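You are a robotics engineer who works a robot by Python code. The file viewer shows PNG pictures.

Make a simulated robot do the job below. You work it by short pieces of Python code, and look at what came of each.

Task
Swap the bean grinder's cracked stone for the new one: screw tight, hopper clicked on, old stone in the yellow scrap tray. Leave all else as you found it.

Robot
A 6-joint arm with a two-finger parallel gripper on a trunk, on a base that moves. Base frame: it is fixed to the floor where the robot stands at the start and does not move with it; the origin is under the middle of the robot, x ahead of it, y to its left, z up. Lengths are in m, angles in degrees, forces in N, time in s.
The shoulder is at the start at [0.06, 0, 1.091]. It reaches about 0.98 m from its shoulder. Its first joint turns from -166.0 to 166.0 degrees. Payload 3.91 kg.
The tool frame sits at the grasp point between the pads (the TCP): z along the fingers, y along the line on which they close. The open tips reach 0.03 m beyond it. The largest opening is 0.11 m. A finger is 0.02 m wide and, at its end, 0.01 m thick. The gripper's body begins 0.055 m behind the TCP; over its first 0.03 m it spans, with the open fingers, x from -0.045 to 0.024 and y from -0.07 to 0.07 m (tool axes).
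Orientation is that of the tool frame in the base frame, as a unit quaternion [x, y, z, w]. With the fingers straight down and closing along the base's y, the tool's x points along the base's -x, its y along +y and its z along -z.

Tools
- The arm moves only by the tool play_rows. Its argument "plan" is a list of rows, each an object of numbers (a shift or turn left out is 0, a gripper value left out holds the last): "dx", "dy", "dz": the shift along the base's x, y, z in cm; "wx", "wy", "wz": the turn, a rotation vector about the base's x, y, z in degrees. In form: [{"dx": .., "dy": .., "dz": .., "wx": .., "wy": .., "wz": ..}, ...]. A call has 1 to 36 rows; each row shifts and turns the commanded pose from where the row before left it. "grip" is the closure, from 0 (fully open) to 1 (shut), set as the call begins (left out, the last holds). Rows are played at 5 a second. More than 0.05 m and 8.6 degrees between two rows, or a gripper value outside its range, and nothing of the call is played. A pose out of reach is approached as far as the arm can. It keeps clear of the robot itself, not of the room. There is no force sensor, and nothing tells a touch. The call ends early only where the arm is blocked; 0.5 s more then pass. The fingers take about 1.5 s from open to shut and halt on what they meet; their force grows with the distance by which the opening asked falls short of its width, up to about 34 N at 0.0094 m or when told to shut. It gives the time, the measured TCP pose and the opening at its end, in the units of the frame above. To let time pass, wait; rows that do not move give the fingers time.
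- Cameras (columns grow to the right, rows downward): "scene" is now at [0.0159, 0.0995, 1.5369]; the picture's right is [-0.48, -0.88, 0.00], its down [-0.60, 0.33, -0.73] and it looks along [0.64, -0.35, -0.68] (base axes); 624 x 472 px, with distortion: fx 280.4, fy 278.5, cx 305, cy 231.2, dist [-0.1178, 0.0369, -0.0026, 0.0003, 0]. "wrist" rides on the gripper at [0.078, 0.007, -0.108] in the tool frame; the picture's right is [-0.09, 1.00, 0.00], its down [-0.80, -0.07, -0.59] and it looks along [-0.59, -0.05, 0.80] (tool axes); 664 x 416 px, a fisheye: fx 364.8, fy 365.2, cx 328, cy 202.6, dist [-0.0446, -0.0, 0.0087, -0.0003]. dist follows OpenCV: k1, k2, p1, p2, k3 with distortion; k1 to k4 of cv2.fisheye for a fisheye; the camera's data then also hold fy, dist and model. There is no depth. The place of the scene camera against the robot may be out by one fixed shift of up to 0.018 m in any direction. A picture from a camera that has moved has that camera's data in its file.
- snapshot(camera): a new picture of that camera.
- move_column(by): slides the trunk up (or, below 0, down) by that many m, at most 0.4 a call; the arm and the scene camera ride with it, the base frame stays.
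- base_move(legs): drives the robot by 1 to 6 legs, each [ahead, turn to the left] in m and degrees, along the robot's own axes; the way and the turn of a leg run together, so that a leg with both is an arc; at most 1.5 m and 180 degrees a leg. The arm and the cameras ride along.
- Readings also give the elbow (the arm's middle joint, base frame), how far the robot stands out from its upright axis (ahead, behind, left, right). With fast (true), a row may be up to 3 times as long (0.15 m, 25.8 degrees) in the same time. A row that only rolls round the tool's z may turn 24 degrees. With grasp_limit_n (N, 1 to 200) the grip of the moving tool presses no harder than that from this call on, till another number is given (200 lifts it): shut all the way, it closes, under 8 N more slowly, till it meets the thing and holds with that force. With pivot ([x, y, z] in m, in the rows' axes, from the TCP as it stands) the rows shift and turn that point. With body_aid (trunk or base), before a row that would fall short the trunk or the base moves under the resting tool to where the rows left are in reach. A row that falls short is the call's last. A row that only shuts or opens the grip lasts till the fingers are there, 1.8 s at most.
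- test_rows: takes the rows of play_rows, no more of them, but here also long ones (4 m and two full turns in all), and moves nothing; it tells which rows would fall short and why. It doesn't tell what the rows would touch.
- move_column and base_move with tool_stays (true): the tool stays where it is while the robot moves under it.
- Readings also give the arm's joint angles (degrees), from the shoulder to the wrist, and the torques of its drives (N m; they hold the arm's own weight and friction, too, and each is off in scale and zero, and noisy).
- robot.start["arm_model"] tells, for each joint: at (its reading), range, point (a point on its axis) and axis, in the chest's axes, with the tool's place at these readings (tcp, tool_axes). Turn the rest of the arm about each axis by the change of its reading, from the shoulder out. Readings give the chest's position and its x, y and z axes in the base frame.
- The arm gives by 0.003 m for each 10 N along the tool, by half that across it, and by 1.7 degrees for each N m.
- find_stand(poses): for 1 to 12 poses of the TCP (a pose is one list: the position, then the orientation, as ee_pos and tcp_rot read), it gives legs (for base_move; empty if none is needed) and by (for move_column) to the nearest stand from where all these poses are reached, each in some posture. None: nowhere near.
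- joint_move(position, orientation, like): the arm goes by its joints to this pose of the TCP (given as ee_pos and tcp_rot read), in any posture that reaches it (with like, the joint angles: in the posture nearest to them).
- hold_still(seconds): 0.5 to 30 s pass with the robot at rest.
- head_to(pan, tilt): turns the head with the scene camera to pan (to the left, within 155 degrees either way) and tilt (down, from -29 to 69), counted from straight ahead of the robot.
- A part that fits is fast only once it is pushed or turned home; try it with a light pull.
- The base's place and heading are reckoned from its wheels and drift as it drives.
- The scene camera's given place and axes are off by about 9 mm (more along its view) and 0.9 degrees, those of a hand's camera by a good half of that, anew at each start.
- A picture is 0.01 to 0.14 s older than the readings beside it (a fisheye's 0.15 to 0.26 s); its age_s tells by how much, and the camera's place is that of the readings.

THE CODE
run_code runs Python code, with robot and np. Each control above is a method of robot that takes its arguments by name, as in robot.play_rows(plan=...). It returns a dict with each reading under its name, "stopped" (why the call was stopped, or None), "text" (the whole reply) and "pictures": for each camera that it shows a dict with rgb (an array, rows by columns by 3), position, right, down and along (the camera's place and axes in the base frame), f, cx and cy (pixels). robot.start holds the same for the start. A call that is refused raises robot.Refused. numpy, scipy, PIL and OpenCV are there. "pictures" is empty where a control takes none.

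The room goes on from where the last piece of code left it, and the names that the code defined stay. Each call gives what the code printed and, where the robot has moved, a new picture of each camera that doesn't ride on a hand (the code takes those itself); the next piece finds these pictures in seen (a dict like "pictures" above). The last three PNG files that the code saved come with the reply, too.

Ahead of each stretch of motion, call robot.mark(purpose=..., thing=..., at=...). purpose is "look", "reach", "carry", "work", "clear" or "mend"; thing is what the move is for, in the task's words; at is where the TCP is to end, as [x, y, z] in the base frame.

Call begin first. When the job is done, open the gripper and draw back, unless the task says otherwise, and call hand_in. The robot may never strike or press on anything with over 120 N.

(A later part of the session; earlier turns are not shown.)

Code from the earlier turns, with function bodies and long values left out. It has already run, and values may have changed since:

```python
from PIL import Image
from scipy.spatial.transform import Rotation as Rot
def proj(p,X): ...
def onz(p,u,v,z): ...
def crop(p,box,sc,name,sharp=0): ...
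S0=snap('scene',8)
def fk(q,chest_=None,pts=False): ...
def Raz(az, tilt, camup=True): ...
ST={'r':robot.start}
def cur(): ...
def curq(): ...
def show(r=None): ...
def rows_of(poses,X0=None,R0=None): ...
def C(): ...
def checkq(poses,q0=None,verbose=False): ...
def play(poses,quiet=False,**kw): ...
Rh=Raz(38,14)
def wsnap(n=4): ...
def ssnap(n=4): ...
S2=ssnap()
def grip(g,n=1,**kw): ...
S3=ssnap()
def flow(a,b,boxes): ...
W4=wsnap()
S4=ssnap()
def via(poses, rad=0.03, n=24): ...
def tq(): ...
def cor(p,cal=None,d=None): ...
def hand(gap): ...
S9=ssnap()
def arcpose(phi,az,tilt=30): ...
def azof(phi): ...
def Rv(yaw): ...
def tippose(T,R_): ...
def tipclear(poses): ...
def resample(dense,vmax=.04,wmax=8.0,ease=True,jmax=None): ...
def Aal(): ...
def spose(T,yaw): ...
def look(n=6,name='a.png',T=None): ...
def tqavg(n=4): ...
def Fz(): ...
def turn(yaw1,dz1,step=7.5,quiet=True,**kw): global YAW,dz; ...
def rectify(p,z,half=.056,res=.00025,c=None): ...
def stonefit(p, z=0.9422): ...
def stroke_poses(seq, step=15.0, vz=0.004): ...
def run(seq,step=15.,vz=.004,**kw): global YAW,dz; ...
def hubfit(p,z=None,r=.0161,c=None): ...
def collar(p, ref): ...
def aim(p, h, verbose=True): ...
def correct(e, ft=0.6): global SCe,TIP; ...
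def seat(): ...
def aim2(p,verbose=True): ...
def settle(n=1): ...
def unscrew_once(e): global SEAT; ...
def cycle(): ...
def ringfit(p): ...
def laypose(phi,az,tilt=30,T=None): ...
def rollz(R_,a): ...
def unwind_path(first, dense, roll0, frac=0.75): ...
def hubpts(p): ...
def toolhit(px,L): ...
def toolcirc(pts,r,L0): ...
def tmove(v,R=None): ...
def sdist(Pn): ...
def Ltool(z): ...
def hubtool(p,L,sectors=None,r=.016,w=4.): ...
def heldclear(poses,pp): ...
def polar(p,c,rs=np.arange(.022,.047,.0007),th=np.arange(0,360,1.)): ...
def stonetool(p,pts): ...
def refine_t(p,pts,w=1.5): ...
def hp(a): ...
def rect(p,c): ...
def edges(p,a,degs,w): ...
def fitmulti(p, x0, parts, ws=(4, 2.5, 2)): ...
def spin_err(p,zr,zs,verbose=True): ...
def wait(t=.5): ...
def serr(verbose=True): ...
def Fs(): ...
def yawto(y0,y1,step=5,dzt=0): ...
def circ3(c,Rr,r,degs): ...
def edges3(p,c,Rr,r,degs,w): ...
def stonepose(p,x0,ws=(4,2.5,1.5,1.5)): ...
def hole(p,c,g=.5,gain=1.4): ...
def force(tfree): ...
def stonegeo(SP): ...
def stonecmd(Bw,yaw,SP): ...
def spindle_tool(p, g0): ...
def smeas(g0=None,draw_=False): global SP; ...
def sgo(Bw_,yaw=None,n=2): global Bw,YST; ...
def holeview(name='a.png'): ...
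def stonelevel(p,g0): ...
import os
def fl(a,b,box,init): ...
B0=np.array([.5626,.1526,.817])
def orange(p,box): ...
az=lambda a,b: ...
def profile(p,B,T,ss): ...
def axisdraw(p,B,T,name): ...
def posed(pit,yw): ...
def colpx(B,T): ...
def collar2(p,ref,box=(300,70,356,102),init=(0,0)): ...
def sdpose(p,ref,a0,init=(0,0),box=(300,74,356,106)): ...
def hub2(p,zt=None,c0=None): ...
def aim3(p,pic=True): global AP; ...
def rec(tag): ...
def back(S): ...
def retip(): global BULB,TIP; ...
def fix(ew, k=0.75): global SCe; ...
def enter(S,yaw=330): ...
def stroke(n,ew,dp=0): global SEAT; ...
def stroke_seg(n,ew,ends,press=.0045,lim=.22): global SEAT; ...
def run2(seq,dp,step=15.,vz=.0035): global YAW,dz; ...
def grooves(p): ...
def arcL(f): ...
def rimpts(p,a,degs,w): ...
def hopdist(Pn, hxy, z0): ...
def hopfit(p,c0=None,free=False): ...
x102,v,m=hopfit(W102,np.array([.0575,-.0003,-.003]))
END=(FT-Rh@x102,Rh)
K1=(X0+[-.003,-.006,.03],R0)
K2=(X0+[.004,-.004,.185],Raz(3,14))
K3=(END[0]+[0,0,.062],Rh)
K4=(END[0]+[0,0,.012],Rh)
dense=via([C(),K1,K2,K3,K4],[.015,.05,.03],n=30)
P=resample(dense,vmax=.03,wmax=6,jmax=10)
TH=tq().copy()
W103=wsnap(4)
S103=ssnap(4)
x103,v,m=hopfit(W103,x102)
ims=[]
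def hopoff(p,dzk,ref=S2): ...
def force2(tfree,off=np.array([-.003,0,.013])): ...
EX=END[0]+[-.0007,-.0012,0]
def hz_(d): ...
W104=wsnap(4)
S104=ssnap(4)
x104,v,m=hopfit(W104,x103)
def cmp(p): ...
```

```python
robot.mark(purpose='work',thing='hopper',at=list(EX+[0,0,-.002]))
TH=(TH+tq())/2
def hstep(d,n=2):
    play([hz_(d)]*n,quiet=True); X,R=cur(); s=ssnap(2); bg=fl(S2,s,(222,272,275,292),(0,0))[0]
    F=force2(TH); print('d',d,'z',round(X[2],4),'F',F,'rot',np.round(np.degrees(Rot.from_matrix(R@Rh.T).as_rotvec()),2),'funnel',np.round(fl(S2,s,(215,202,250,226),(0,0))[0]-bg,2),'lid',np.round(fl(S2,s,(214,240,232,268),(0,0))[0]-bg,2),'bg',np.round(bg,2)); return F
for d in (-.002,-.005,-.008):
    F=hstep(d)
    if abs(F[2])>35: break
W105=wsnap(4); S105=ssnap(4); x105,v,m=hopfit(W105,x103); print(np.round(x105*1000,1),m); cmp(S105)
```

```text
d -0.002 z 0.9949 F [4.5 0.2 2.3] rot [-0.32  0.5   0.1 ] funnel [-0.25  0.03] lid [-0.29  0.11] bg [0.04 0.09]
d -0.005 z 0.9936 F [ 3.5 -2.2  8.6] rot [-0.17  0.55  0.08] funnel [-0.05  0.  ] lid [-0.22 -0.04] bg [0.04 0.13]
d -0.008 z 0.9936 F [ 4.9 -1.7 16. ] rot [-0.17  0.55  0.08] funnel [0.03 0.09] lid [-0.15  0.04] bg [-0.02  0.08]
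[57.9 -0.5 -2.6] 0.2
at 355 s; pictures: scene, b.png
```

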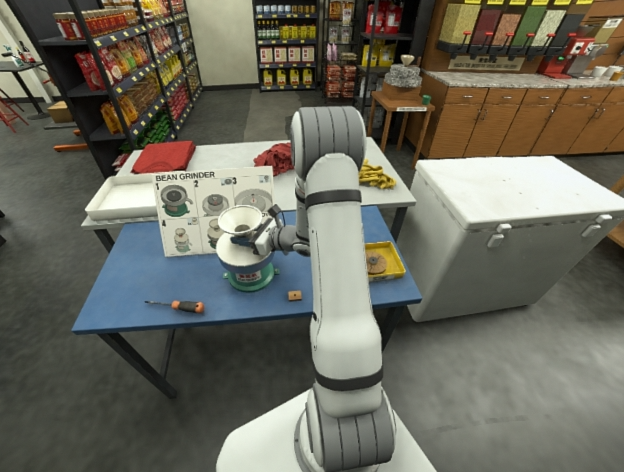

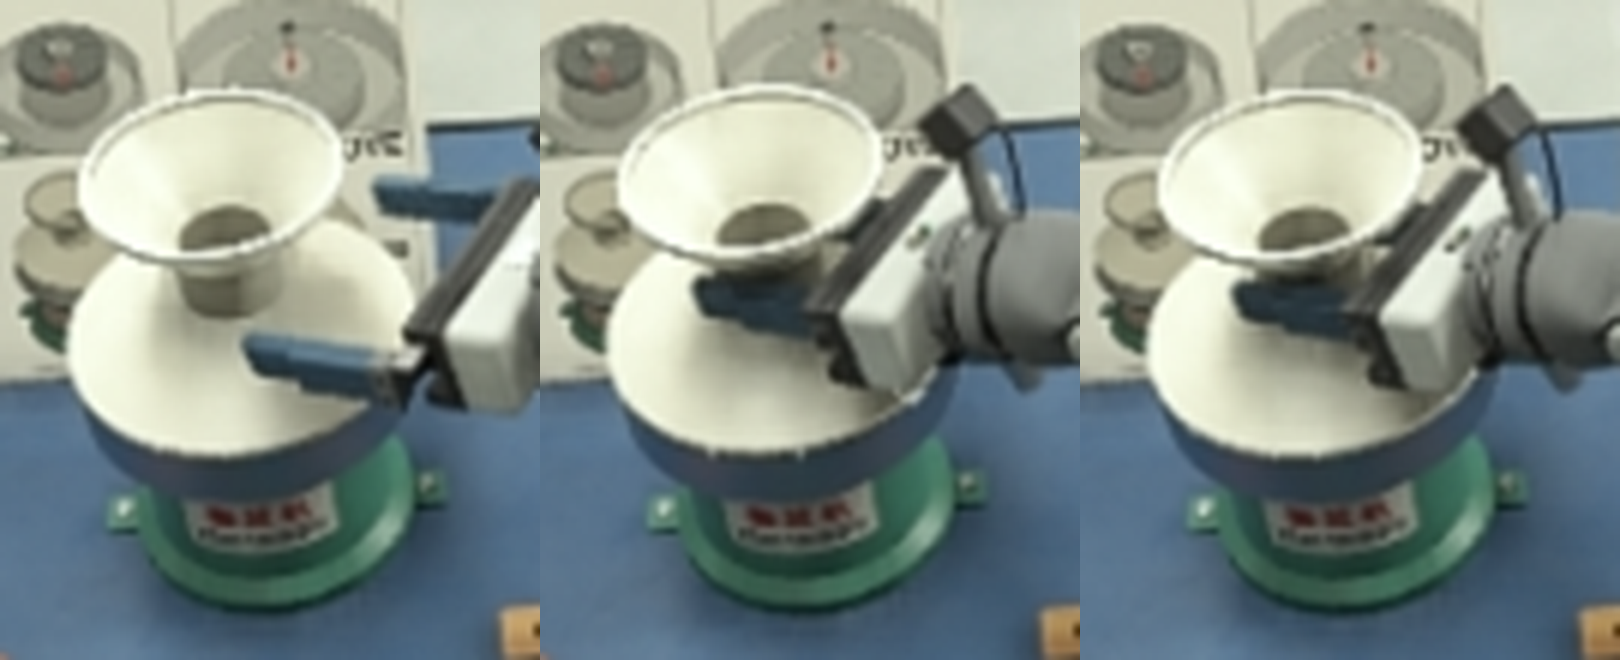

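```python
for d in (-.011,-.014):
    F=hstep(d)
    if abs(F[2])>35: break
play([hz_(-.009),hz_(-.004),hz_(-.001)],quiet=True)
F=hstep(.001,3)
W106=wsnap(4); S106=ssnap(4); x106,v,m=hopfit(W106,x103); print(np.round(x106*1000,1),m); cmp(S106)
```

```text
d -0.011 z 0.9935 F [ 5.2 -0.6 24. ] rot [-0.04  0.16  0.07] funnel [0.05 0.1 ] lid [-0.12  0.03] bg [-0.04  0.04]
d -0.014 z 0.9932 F [ 4.1  0.3 32.7] rot [ 0.13 -0.46  0.34] funnel [0.08 0.14] lid [-0.07  0.09] bg [-0.07 -0.  ]
d 0.001 z 0.9976 F [ 0.2 -0.1  0.9] rot [-0.24  0.53  0.17] funnel [-0.02 -0.67] lid [-0.23 -0.52] bg [0.05 0.13]
[58.3 -0.3 -2.5] 0.2
at 357 s; pictures: scene, b.png
```

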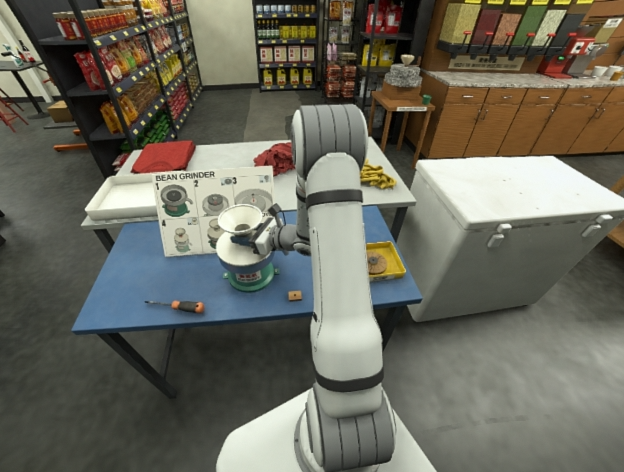

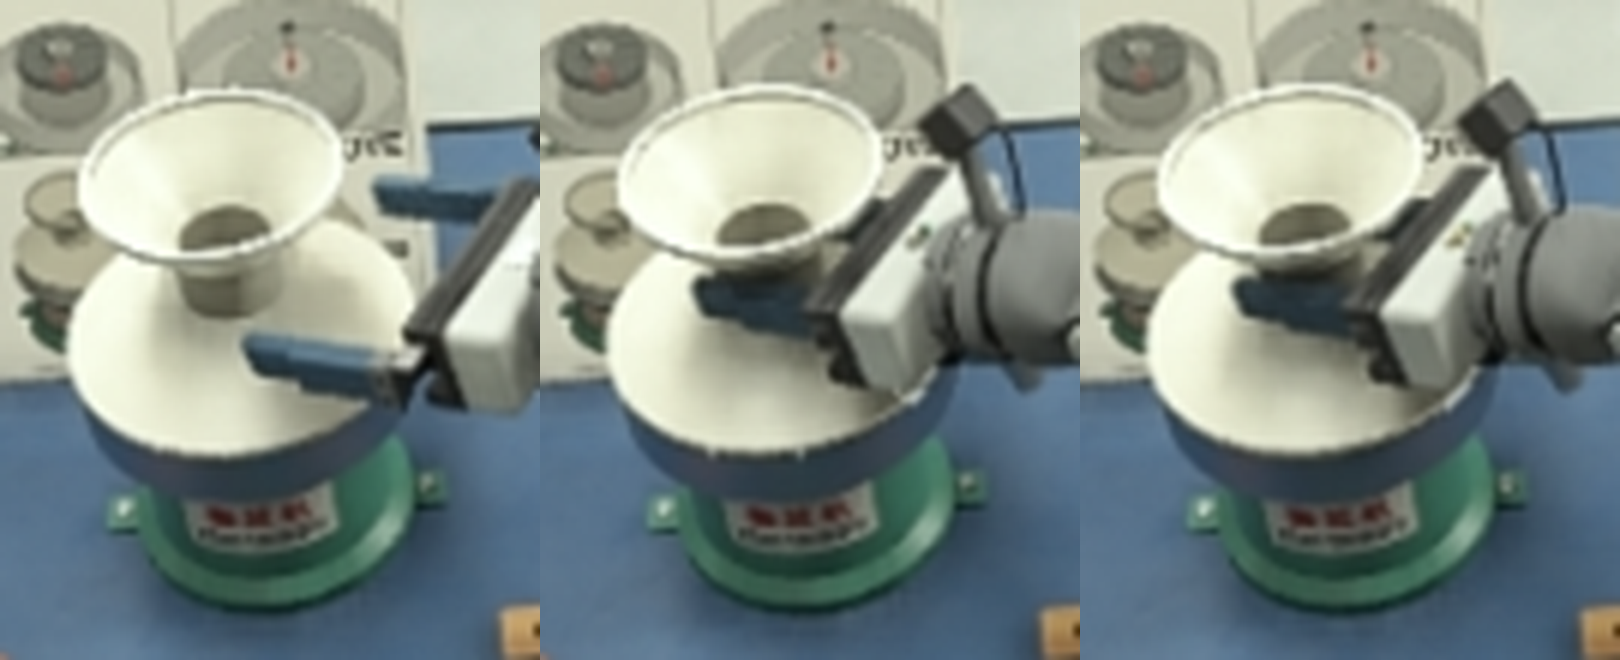

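```python
for d in (.0025,.004,.0055,.007,.0085):
    F=hstep(d,2)
    if F[2]<-3.5: break
W107=wsnap(4); S107=ssnap(4); x107,v,m=hopfit(W107,x103); print(np.round(x107*1000,1),m); cmp(S107)
```

```text
d 0.0025 z 0.9985 F [ 0.1 -0.2  0.2] rot [-0.24  0.53  0.17] funnel [-0.19 -0.88] lid [-0.43 -0.66] bg [0.02 0.04]
d 0.004 z 1.0 F [-1.1 -0.   0.2] rot [-0.27  0.62  0.19] funnel [-0.35 -1.39] lid [-0.59 -1.07] bg [0.05 0.08]
d 0.0055 z 1.0021 F [-2.1 -0.1  1.2] rot [-0.24  0.53  0.17] funnel [-0.5  -1.57] lid [-0.69 -1.13] bg [0.04 0.09]
d 0.007 z 1.0032 F [-0.1  0.2 -0.1] rot [-0.24  0.53  0.17] funnel [-0.61 -2.11] lid [-0.87 -1.53] bg [0.05 0.09]
d 0.0085 z 1.0046 F [-0.7  0.6  0.7] rot [-0.24  0.53  0.17] funnel [-0.47 -2.28] lid [-0.71 -1.6 ] bg [0.02 0.06]
[58.3 -0.4 -2.5] 0.21
at 360 s; pictures: scene, b.png
```

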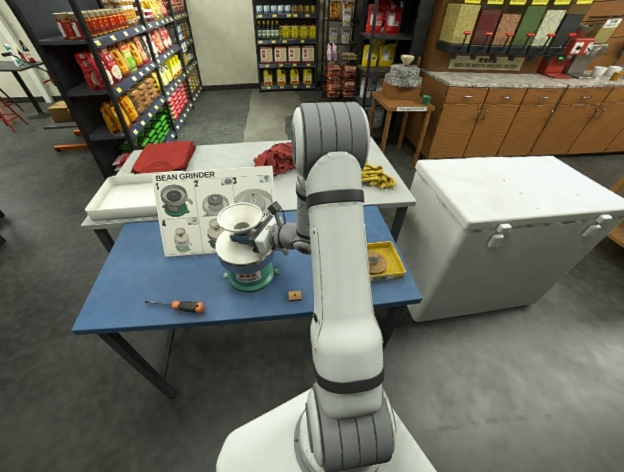

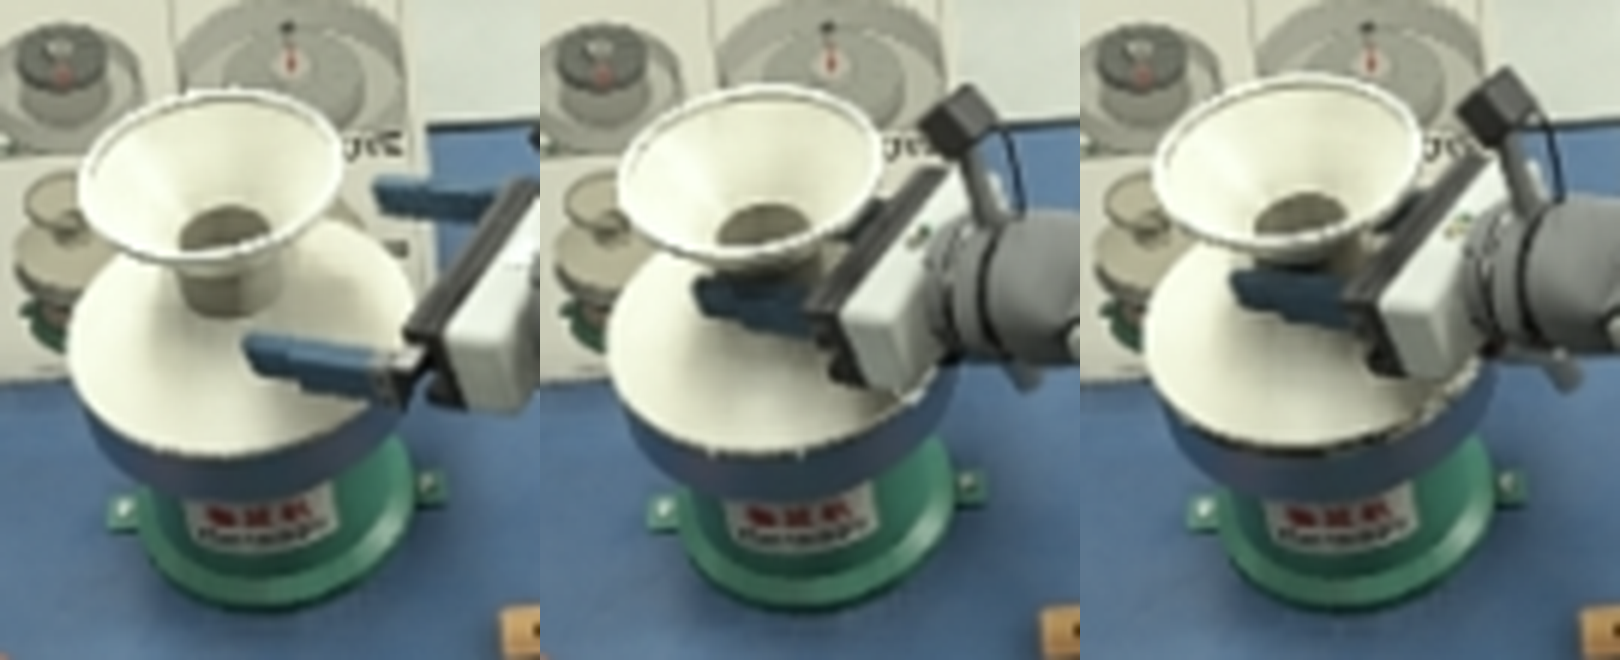

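```python
robot.mark(purpose='work',thing='hopper',at=list(EX+[0,0,-.002]))
play([hz_(.014),hz_(.02),hz_(.022),hz_(.02),hz_(.014),hz_(.008),hz_(.005)],quiet=True)
TT=[]
def hstep(d,n=1):
    play([hz_(d)]*n,quiet=True); X,R=cur(); s=ssnap(1); bg=fl(S2,s,(222,272,275,292),(0,0))[0]
    F=force2(TH); f=fl(S2,s,(215,202,250,226),(0,0))[0]-bg; l=fl(S2,s,(214,240,232,268),(0,0))[0]-bg
    h=-((f[1]-.08)/.271+(l[1]-.03)/.227)/2; TT.append((d,X[2],F[2],h))
    print('d %.1f z %.1f'%(d*1000,(X[2]-.9935)*1000),'F',F,'height %.1f'%h,np.round(f,2),np.round(l,2),'t',ST['r']['clock']); return F,h
for d in np.arange(.0035,-.0051,-.00075):
    F,h=hstep(d)
```

```text
d 3.5 z 5.2 F [-1.2 -0.   0.5] height 5.3 [-0.47 -1.43] [-0.73 -1.13] t 362.3
d 2.8 z 5.6 F [-1.6 -0.2  1. ] height 4.4 [-0.39 -1.13] [-0.64 -0.93] t 362.9
d 2.0 z 5.3 F [-0.4  0.5  0.6] height 3.7 [-0.32 -0.98] [-0.51 -0.75] t 363.2
d 1.2 z 4.9 F [ 0.  -0.9  4.4] height 3.4 [-0.26 -0.86] [-0.51 -0.74] t 363.6
d 0.5 z 4.5 F [ 1.  -1.8  4.1] height 3.3 [-0.12 -0.82] [-0.44 -0.72] t 363.9
d -0.3 z 4.5 F [ 0.6 -0.8  5.7] height 3.1 [-0.17 -0.78] [-0.46 -0.66] t 364.2
d -1.0 z 1.2 F [ 3.6 -2.5  0.6] height 0.9 [-0.1  -0.24] [-0.26 -0.09] t 364.8
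d -1.8 z 0.8 F [ 2.  -1.3  2.1] height 0.5 [-0.12 -0.12] [-0.27 -0.05] t 365.2
d -2.5 z 1.0 F [ 0.8 -1.5  5.5] height 0.4 [-0.17 -0.03] [-0.32 -0.06] t 365.4
d -3.3 z 0.2 F [ 5.2 -1.9  5.9] height 0.3 [-0.08  0.01] [-0.22 -0.05] t 366.1
d -4.0 z 0.2 F [ 5.8 -3.4  9.1] height 0.4 [-0.05 -0.01] [-0.18 -0.07] t 366.5
d -4.8 z 0.2 F [ 5.8 -3.1  9.3] height 0.4 [ 0.   -0.02] [-0.16 -0.08] t 366.8
at 367 s; pictures: scene
```

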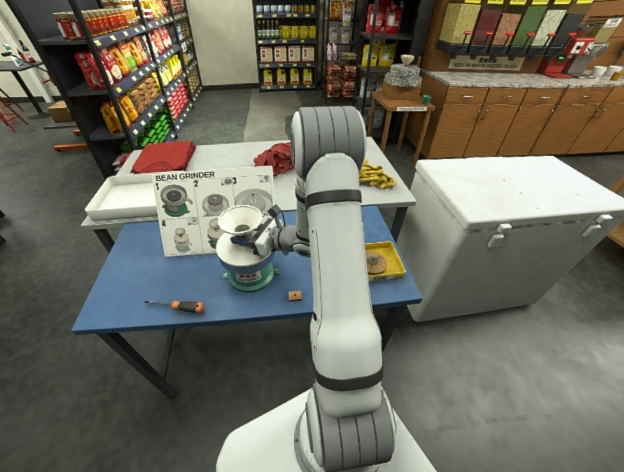

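```python
play([hz_(-.007),hz_(-.01),hz_(-.01)],quiet=True); print(force2(TH))
play([hz_(-.007),hz_(-.004)],quiet=True)
for d in np.arange(-.0025,.0011,-.0005*-1):
    F,h=hstep(d)
    if F[2]<-1.8 or h>1.3: break
```

```text
[ 5.  -0.6 22.2]
d -2.5 z 0.1 F [ 5.3 -2.6 -1.9] height 0.4 [-0.04 -0.06] [-0.2  -0.04] t 368.6
at 369 s; pictures: scene
```

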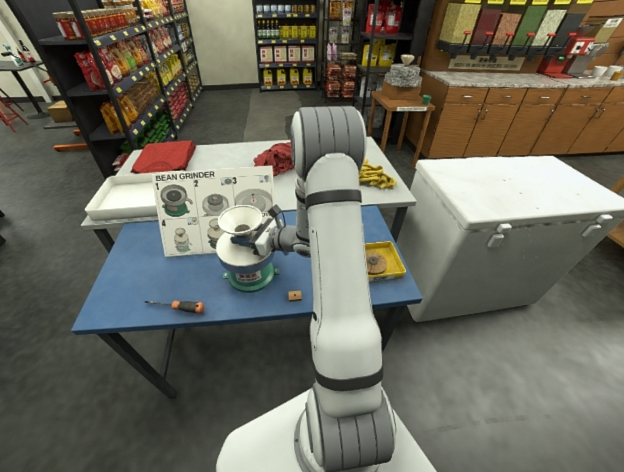

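```python
Fs=[]
for i in range(3):
    wait(.5); Fs.append(force2(TH)); 
s=ssnap(1); bg=fl(S2,s,(222,272,275,292),(0,0))[0]
print(Fs,np.mean(Fs,0),cur()[0],fl(S2,s,(215,202,250,226),(0,0))[0]-bg,fl(S2,s,(214,240,232,268),(0,0))[0]-bg); show()
```

```text
[array([ 4.6, -2.6, -1.4]), array([ 4.7, -2.8, -1.2]), array([ 4.1, -2.7, -0.3])] [ 4.4667 -2.7    -0.9667] [ 0.6147 -0.033   0.9936] [-0.068  -0.0511] [-0.1779 -0.0735]
t 370.1 stop None X [ 0.6147 -0.033   0.9936] err mm [1.  1.1 2. ] rot err [-0.2   0.2   0.27] gap 0.0534 
  q [21.3, 37.9, 0.0, 123.9, 115.1, 67.2, 16.9] tq [-1.95, -21.66, 0.37, -2.31, -0.46, 1.87, 0.12] chest z 1.0926
at 370 s; pictures: scene
```

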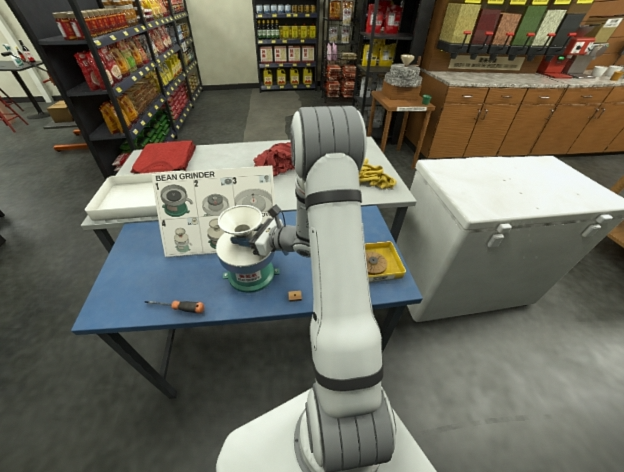

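```python
EX=EX+[.001,-.0006,0]
F,h=hstep(-.0017,2)
Fs=[F]
for i in range(2):
    wait(.5); Fs.append(force2(TH))
s=ssnap(1); bg=fl(S2,s,(222,272,275,292),(0,0))[0]
print(Fs,np.mean(Fs,0),cur()[0],fl(S2,s,(215,202,250,226),(0,0))[0]-bg,fl(S2,s,(214,240,232,268),(0,0))[0]-bg)
```

```text
d -1.7 z 0.1 F [ 3.2 -1.5 -1. ] height 0.4 [-0.01 -0.05] [-0.09 -0.02] t 370.6
[array([ 3.2, -1.5, -1. ]), array([ 1.8, -1.5, -0.3]), array([ 2.2, -1.8, -1.1])] [ 2.4 -1.6 -0.8] [ 0.6148 -0.033   0.9937] [-0.0273 -0.0455] [-0.1375 -0.0347]
at 372 s; pictures: scene
```

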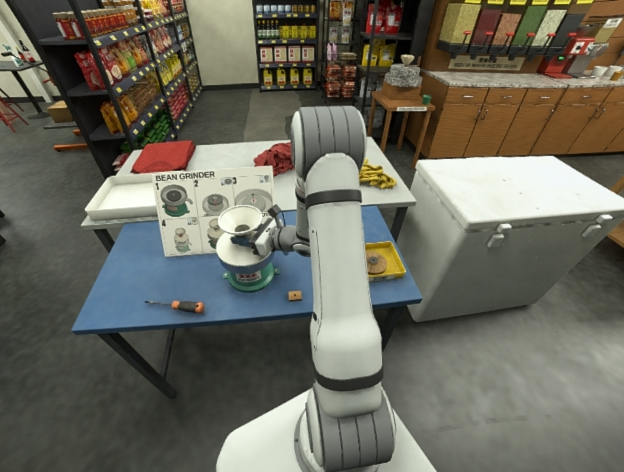

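```python
F,h=hstep(-.0008,2)
Fs=[F]
for i in range(2):
    wait(.5); Fs.append(force2(TH))
s=ssnap(1); bg=fl(S2,s,(222,272,275,292),(0,0))[0]
print(Fs,np.mean(Fs,0),cur()[0],fl(S2,s,(215,202,250,226),(0,0))[0]-bg,fl(S2,s,(214,240,232,268),(0,0))[0]-bg)
```

```text
d -0.8 z 0.2 F [ 1.4 -1.8 -3.6] height 0.6 [-0.05 -0.09] [-0.19 -0.08] t 372.1
[array([ 1.4, -1.8, -3.6]), array([ 1.3, -1.6, -4.3]), array([ 1.3, -2. , -5.1])] [ 1.3333 -1.8    -4.3333] [ 0.6148 -0.033   0.9937] [-0.034  -0.0608] [-0.1374 -0.0622]
at 373 s; pictures: scene
```

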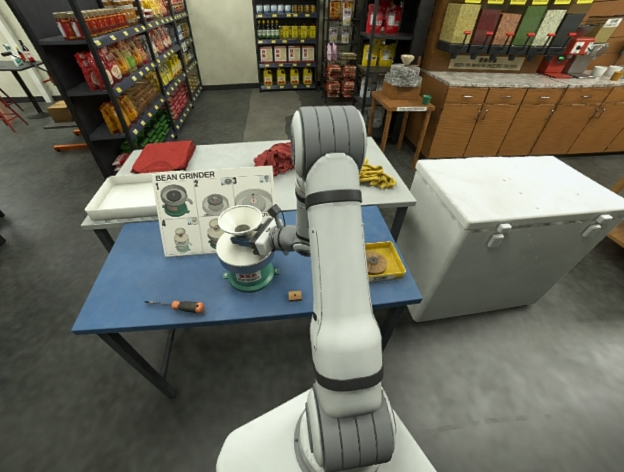

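```python
play([hz_(-.003)]*2,quiet=True); print(force2(TH))
X0=EX+[0,0,-.003]; OUT=(X0-Rh[:,2]*.11,Rh); OUT2=(X0-Rh[:,2]*.15+[0,0,.03],Raz(34,20))
robot.mark(purpose='clear',thing='hopper',at=list(OUT2[0]))
grip(.1)
P=resample(via([C(),OUT,OUT2],[.02]),vmax=.03); checkq(P)
print([round(float(min(hopdist(pp@R.T+X,(.623,-.026),1.05).min() for pp in hand(.099).values())),4) for X,R in P])
t=robot.test_rows(plan=rows_of(P))['text']; print(t[:200])
if 'every row' in t:
    play(P+[P[-1]],grip=0.0)
    W108=wsnap(4); S108=ssnap(4); bg=fl(S2,S108,(222,272,275,292),(0,0))[0]
    print(fl(S2,S108,(215,202,250,226),(0,0))[0]-bg,fl(S2,S108,(214,240,232,268),(0,0))[0]-bg)
    Image.fromarray(W108['rgb']).resize((1328,832),Image.LANCZOS).save('a.png')
    crop(S0,(70,160,430,335),4,'t1.png');crop(S108,(70,160,430,335),4,'t2.png')
    Image.fromarray(np.vstack([np.array(Image.open('t1.png')),np.array(Image.open('t2.png'))])).save('b.png');os.remove('t1.png');os.remove('t2.png')
```

```text
[2.5 0.3 0.7]
t 374.6 stop None X [ 0.6125 -0.0341  0.9936] err mm [-2.2  0.6  2.5] rot err [-0.49  0.54  0.3 ] gap 0.0991 
  q [21.3, 37.8, 0.0, 123.9, 114.9, 66.8, 17.1] tq [-0.41, -20.91, 0.4, -4.01, 0.31, 1.03, 0.1] chest z 1.0926
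n 8 joint margin 11.8 ik err 0.0 max step [3.6 4.7 2.1 3.4 2.7 3.4] end [ 39.7  21.3 135.2  96.6  65.3  25. ]
[0.0081, 0.0125, 0.0231, 0.0312, 0.041, 0.0525, 0.0625, 0.0684]
every row is in reach
t 376.7 stop None X [ 0.4982 -0.1243  1.0583] err mm [-1.8 -0.   1. ] rot err [-0.35  0.68  0.25] gap 0.1098 
  q [39.6, 20.5, 0.0, 135.1, 95.9, 64.5, 26.2] tq [-0.85, -15.74, 0.45, -4.63, 0.44, 1.04, 0.1] chest z 1.0926
[ 0.0477 -0.0319] [-0.0111 -0.007 ]
at 377 s; pictures: scene, a.png, b.png
```

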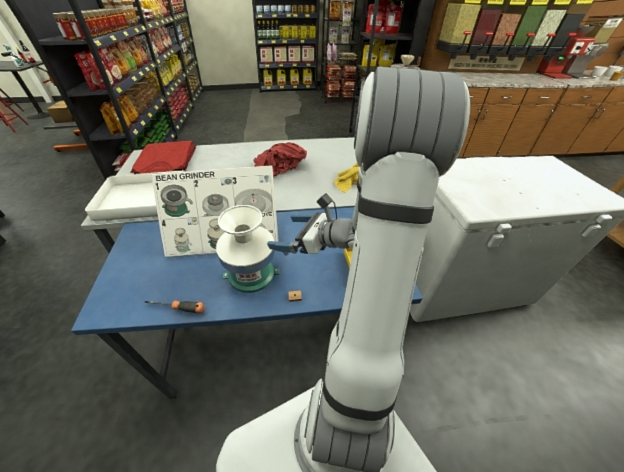

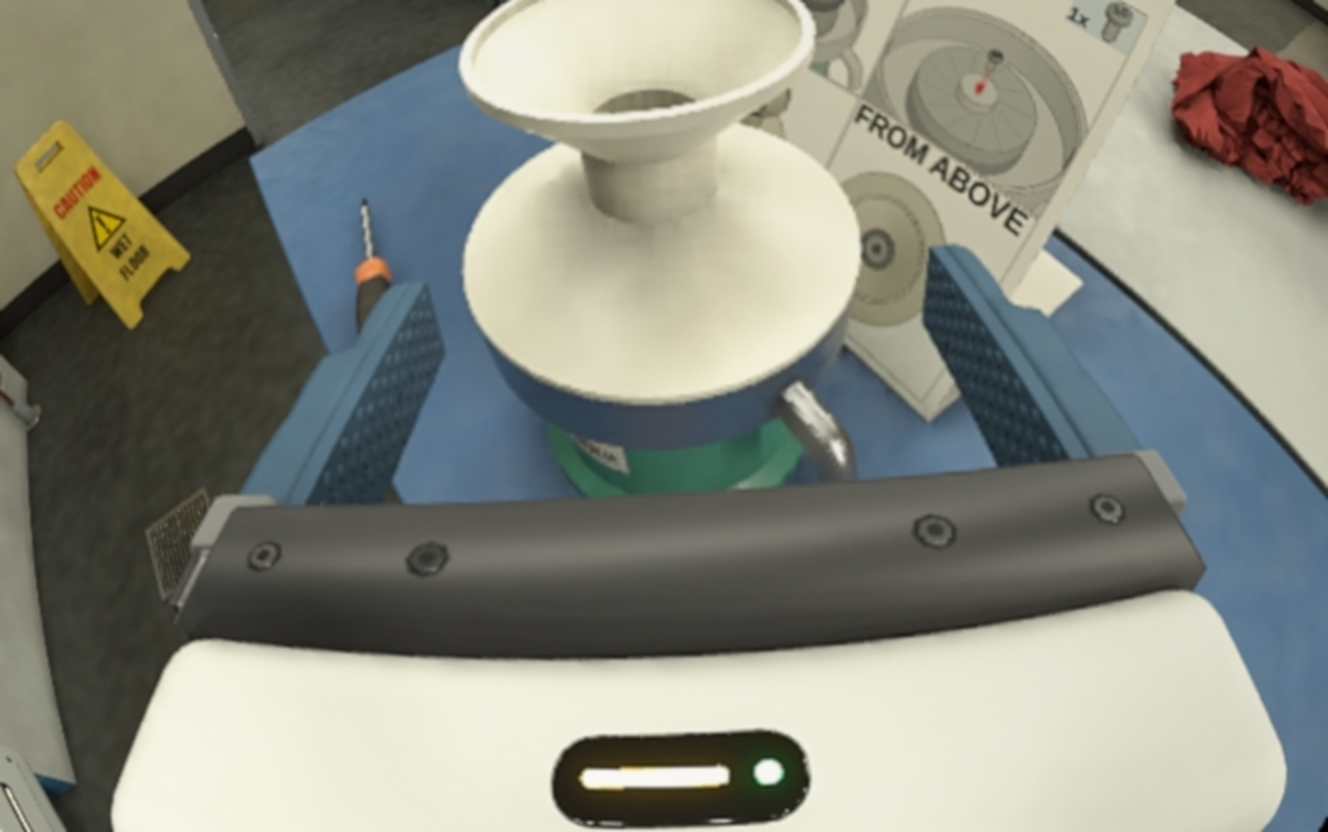

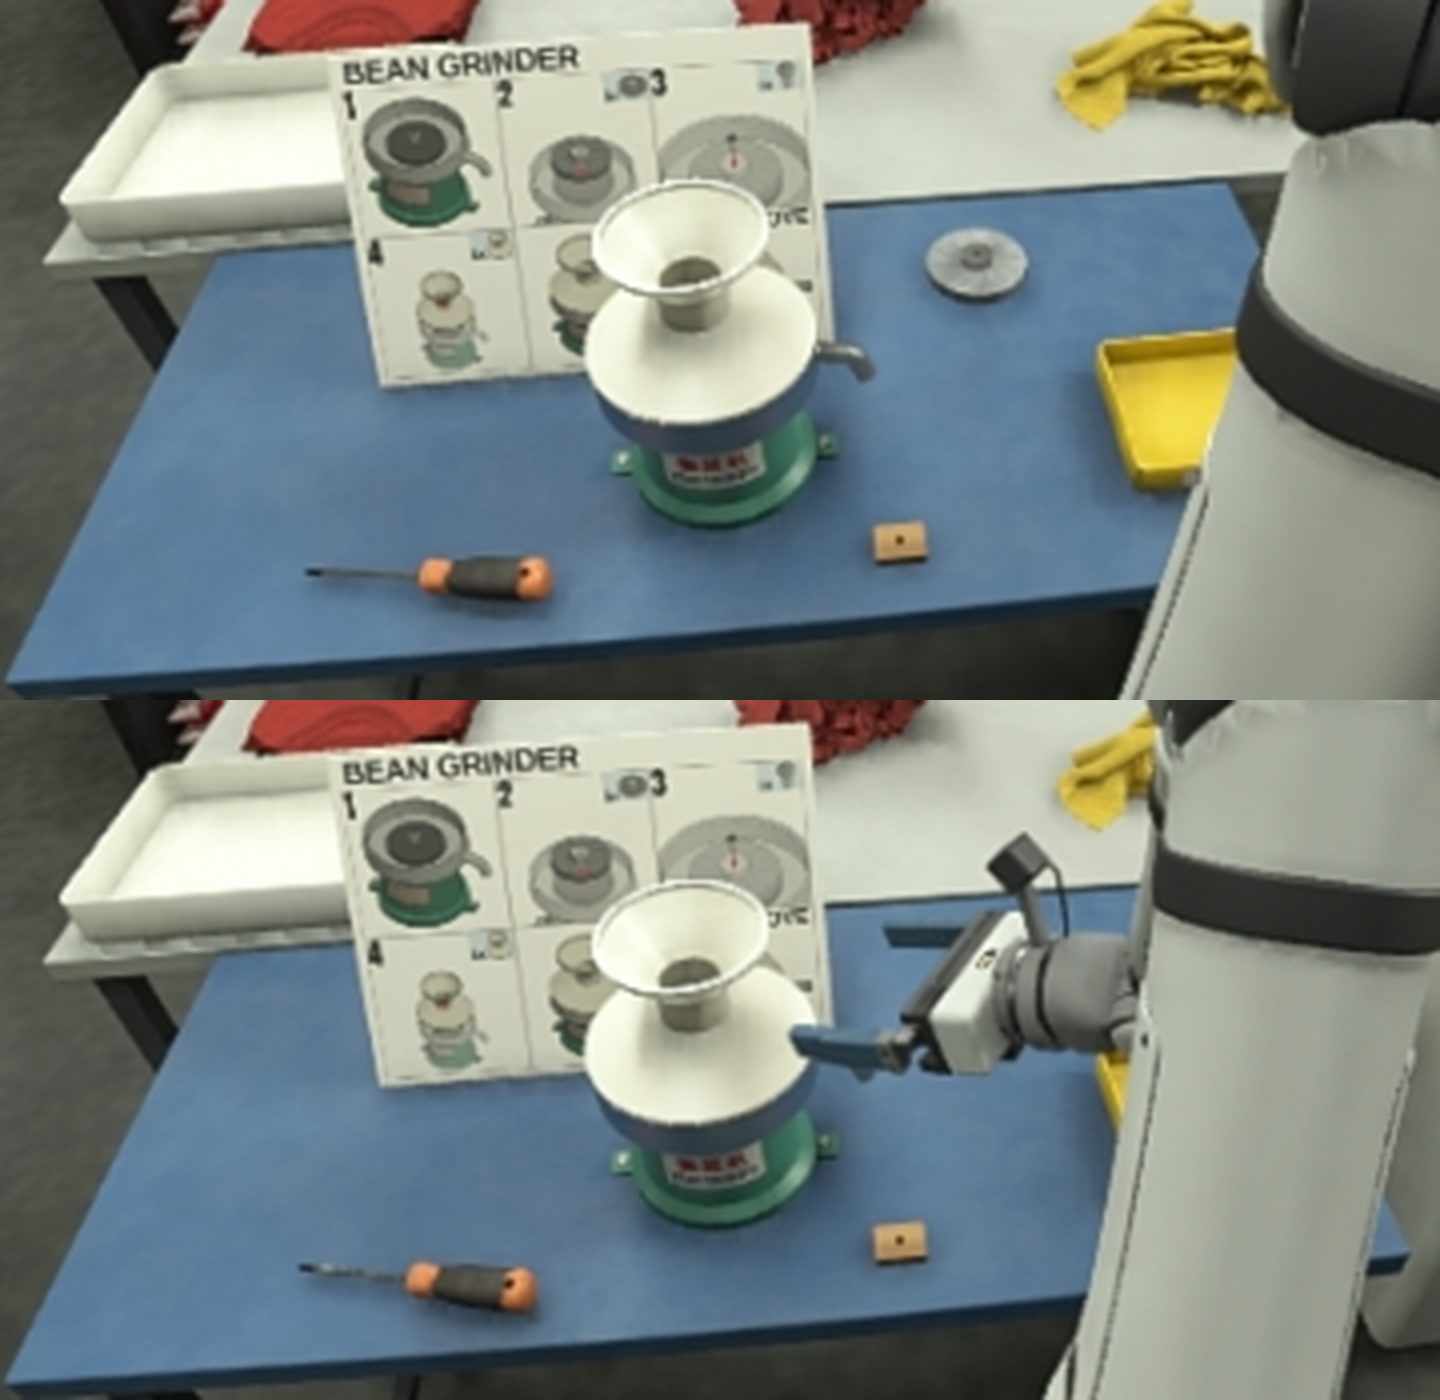

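```python
print('tray',fl(S9,S107,(392,238,410,282),(0,0)),'block',fl(S0,S108,(283,286,306,304),(0,0)),'card',fl(S0,S108,(155,170,215,250),(0,0)))
fb=fl(S0,S108,(192,296,212,315),(-4,3)); ft=fl(S0,S108,(142,298,151,308),(-2,-1))
b=onz(cor(S108),*(proj(cor(S0),B0)[0]+fb[0]),.817); t=onz(cor(S108),*(proj(cor(S0),np.array([.657,.313,.803]))[0]+ft[0]),.803)
print('screwdriver',np.round((b-B0)*1000),np.round((t-[.657,.313,.803])*1000),az(b,t))
crop(S107,(340,225,425,295),10,'a.png')
```

```text
tray (array([-0.0458, -0.042 ]), 0.9928450016685113) block (array([0.0031, 0.0452]), 0.9971614910328271) card (array([-0.0378,  0.0421]), 0.9986936649096516)
screwdriver [-4. 13.  0.] [ 7.  5. -0.] 55.32564045750532
at 377 s; pictures: a.png
```

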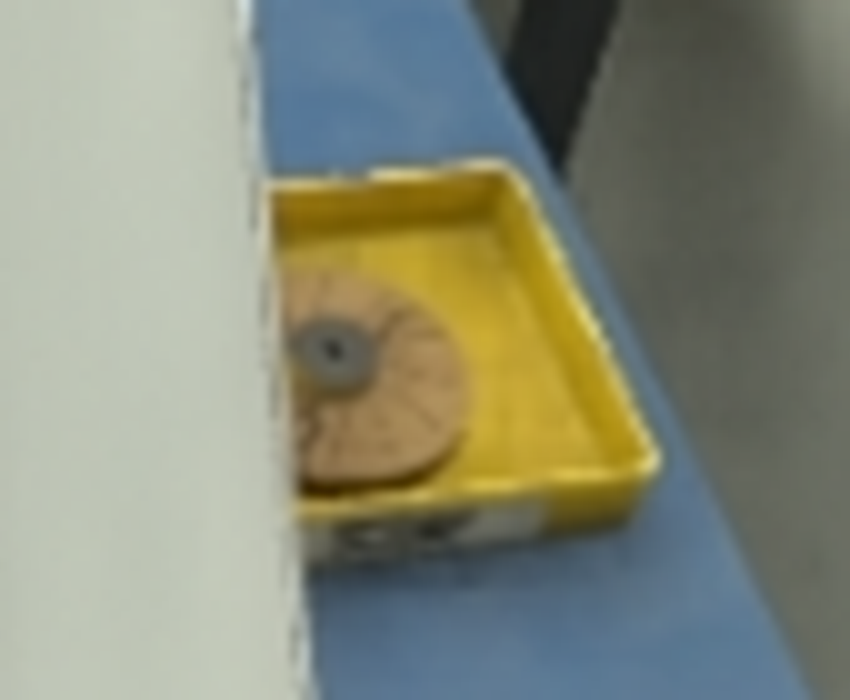

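Request:
hand_in()

```text
Handed in.
```

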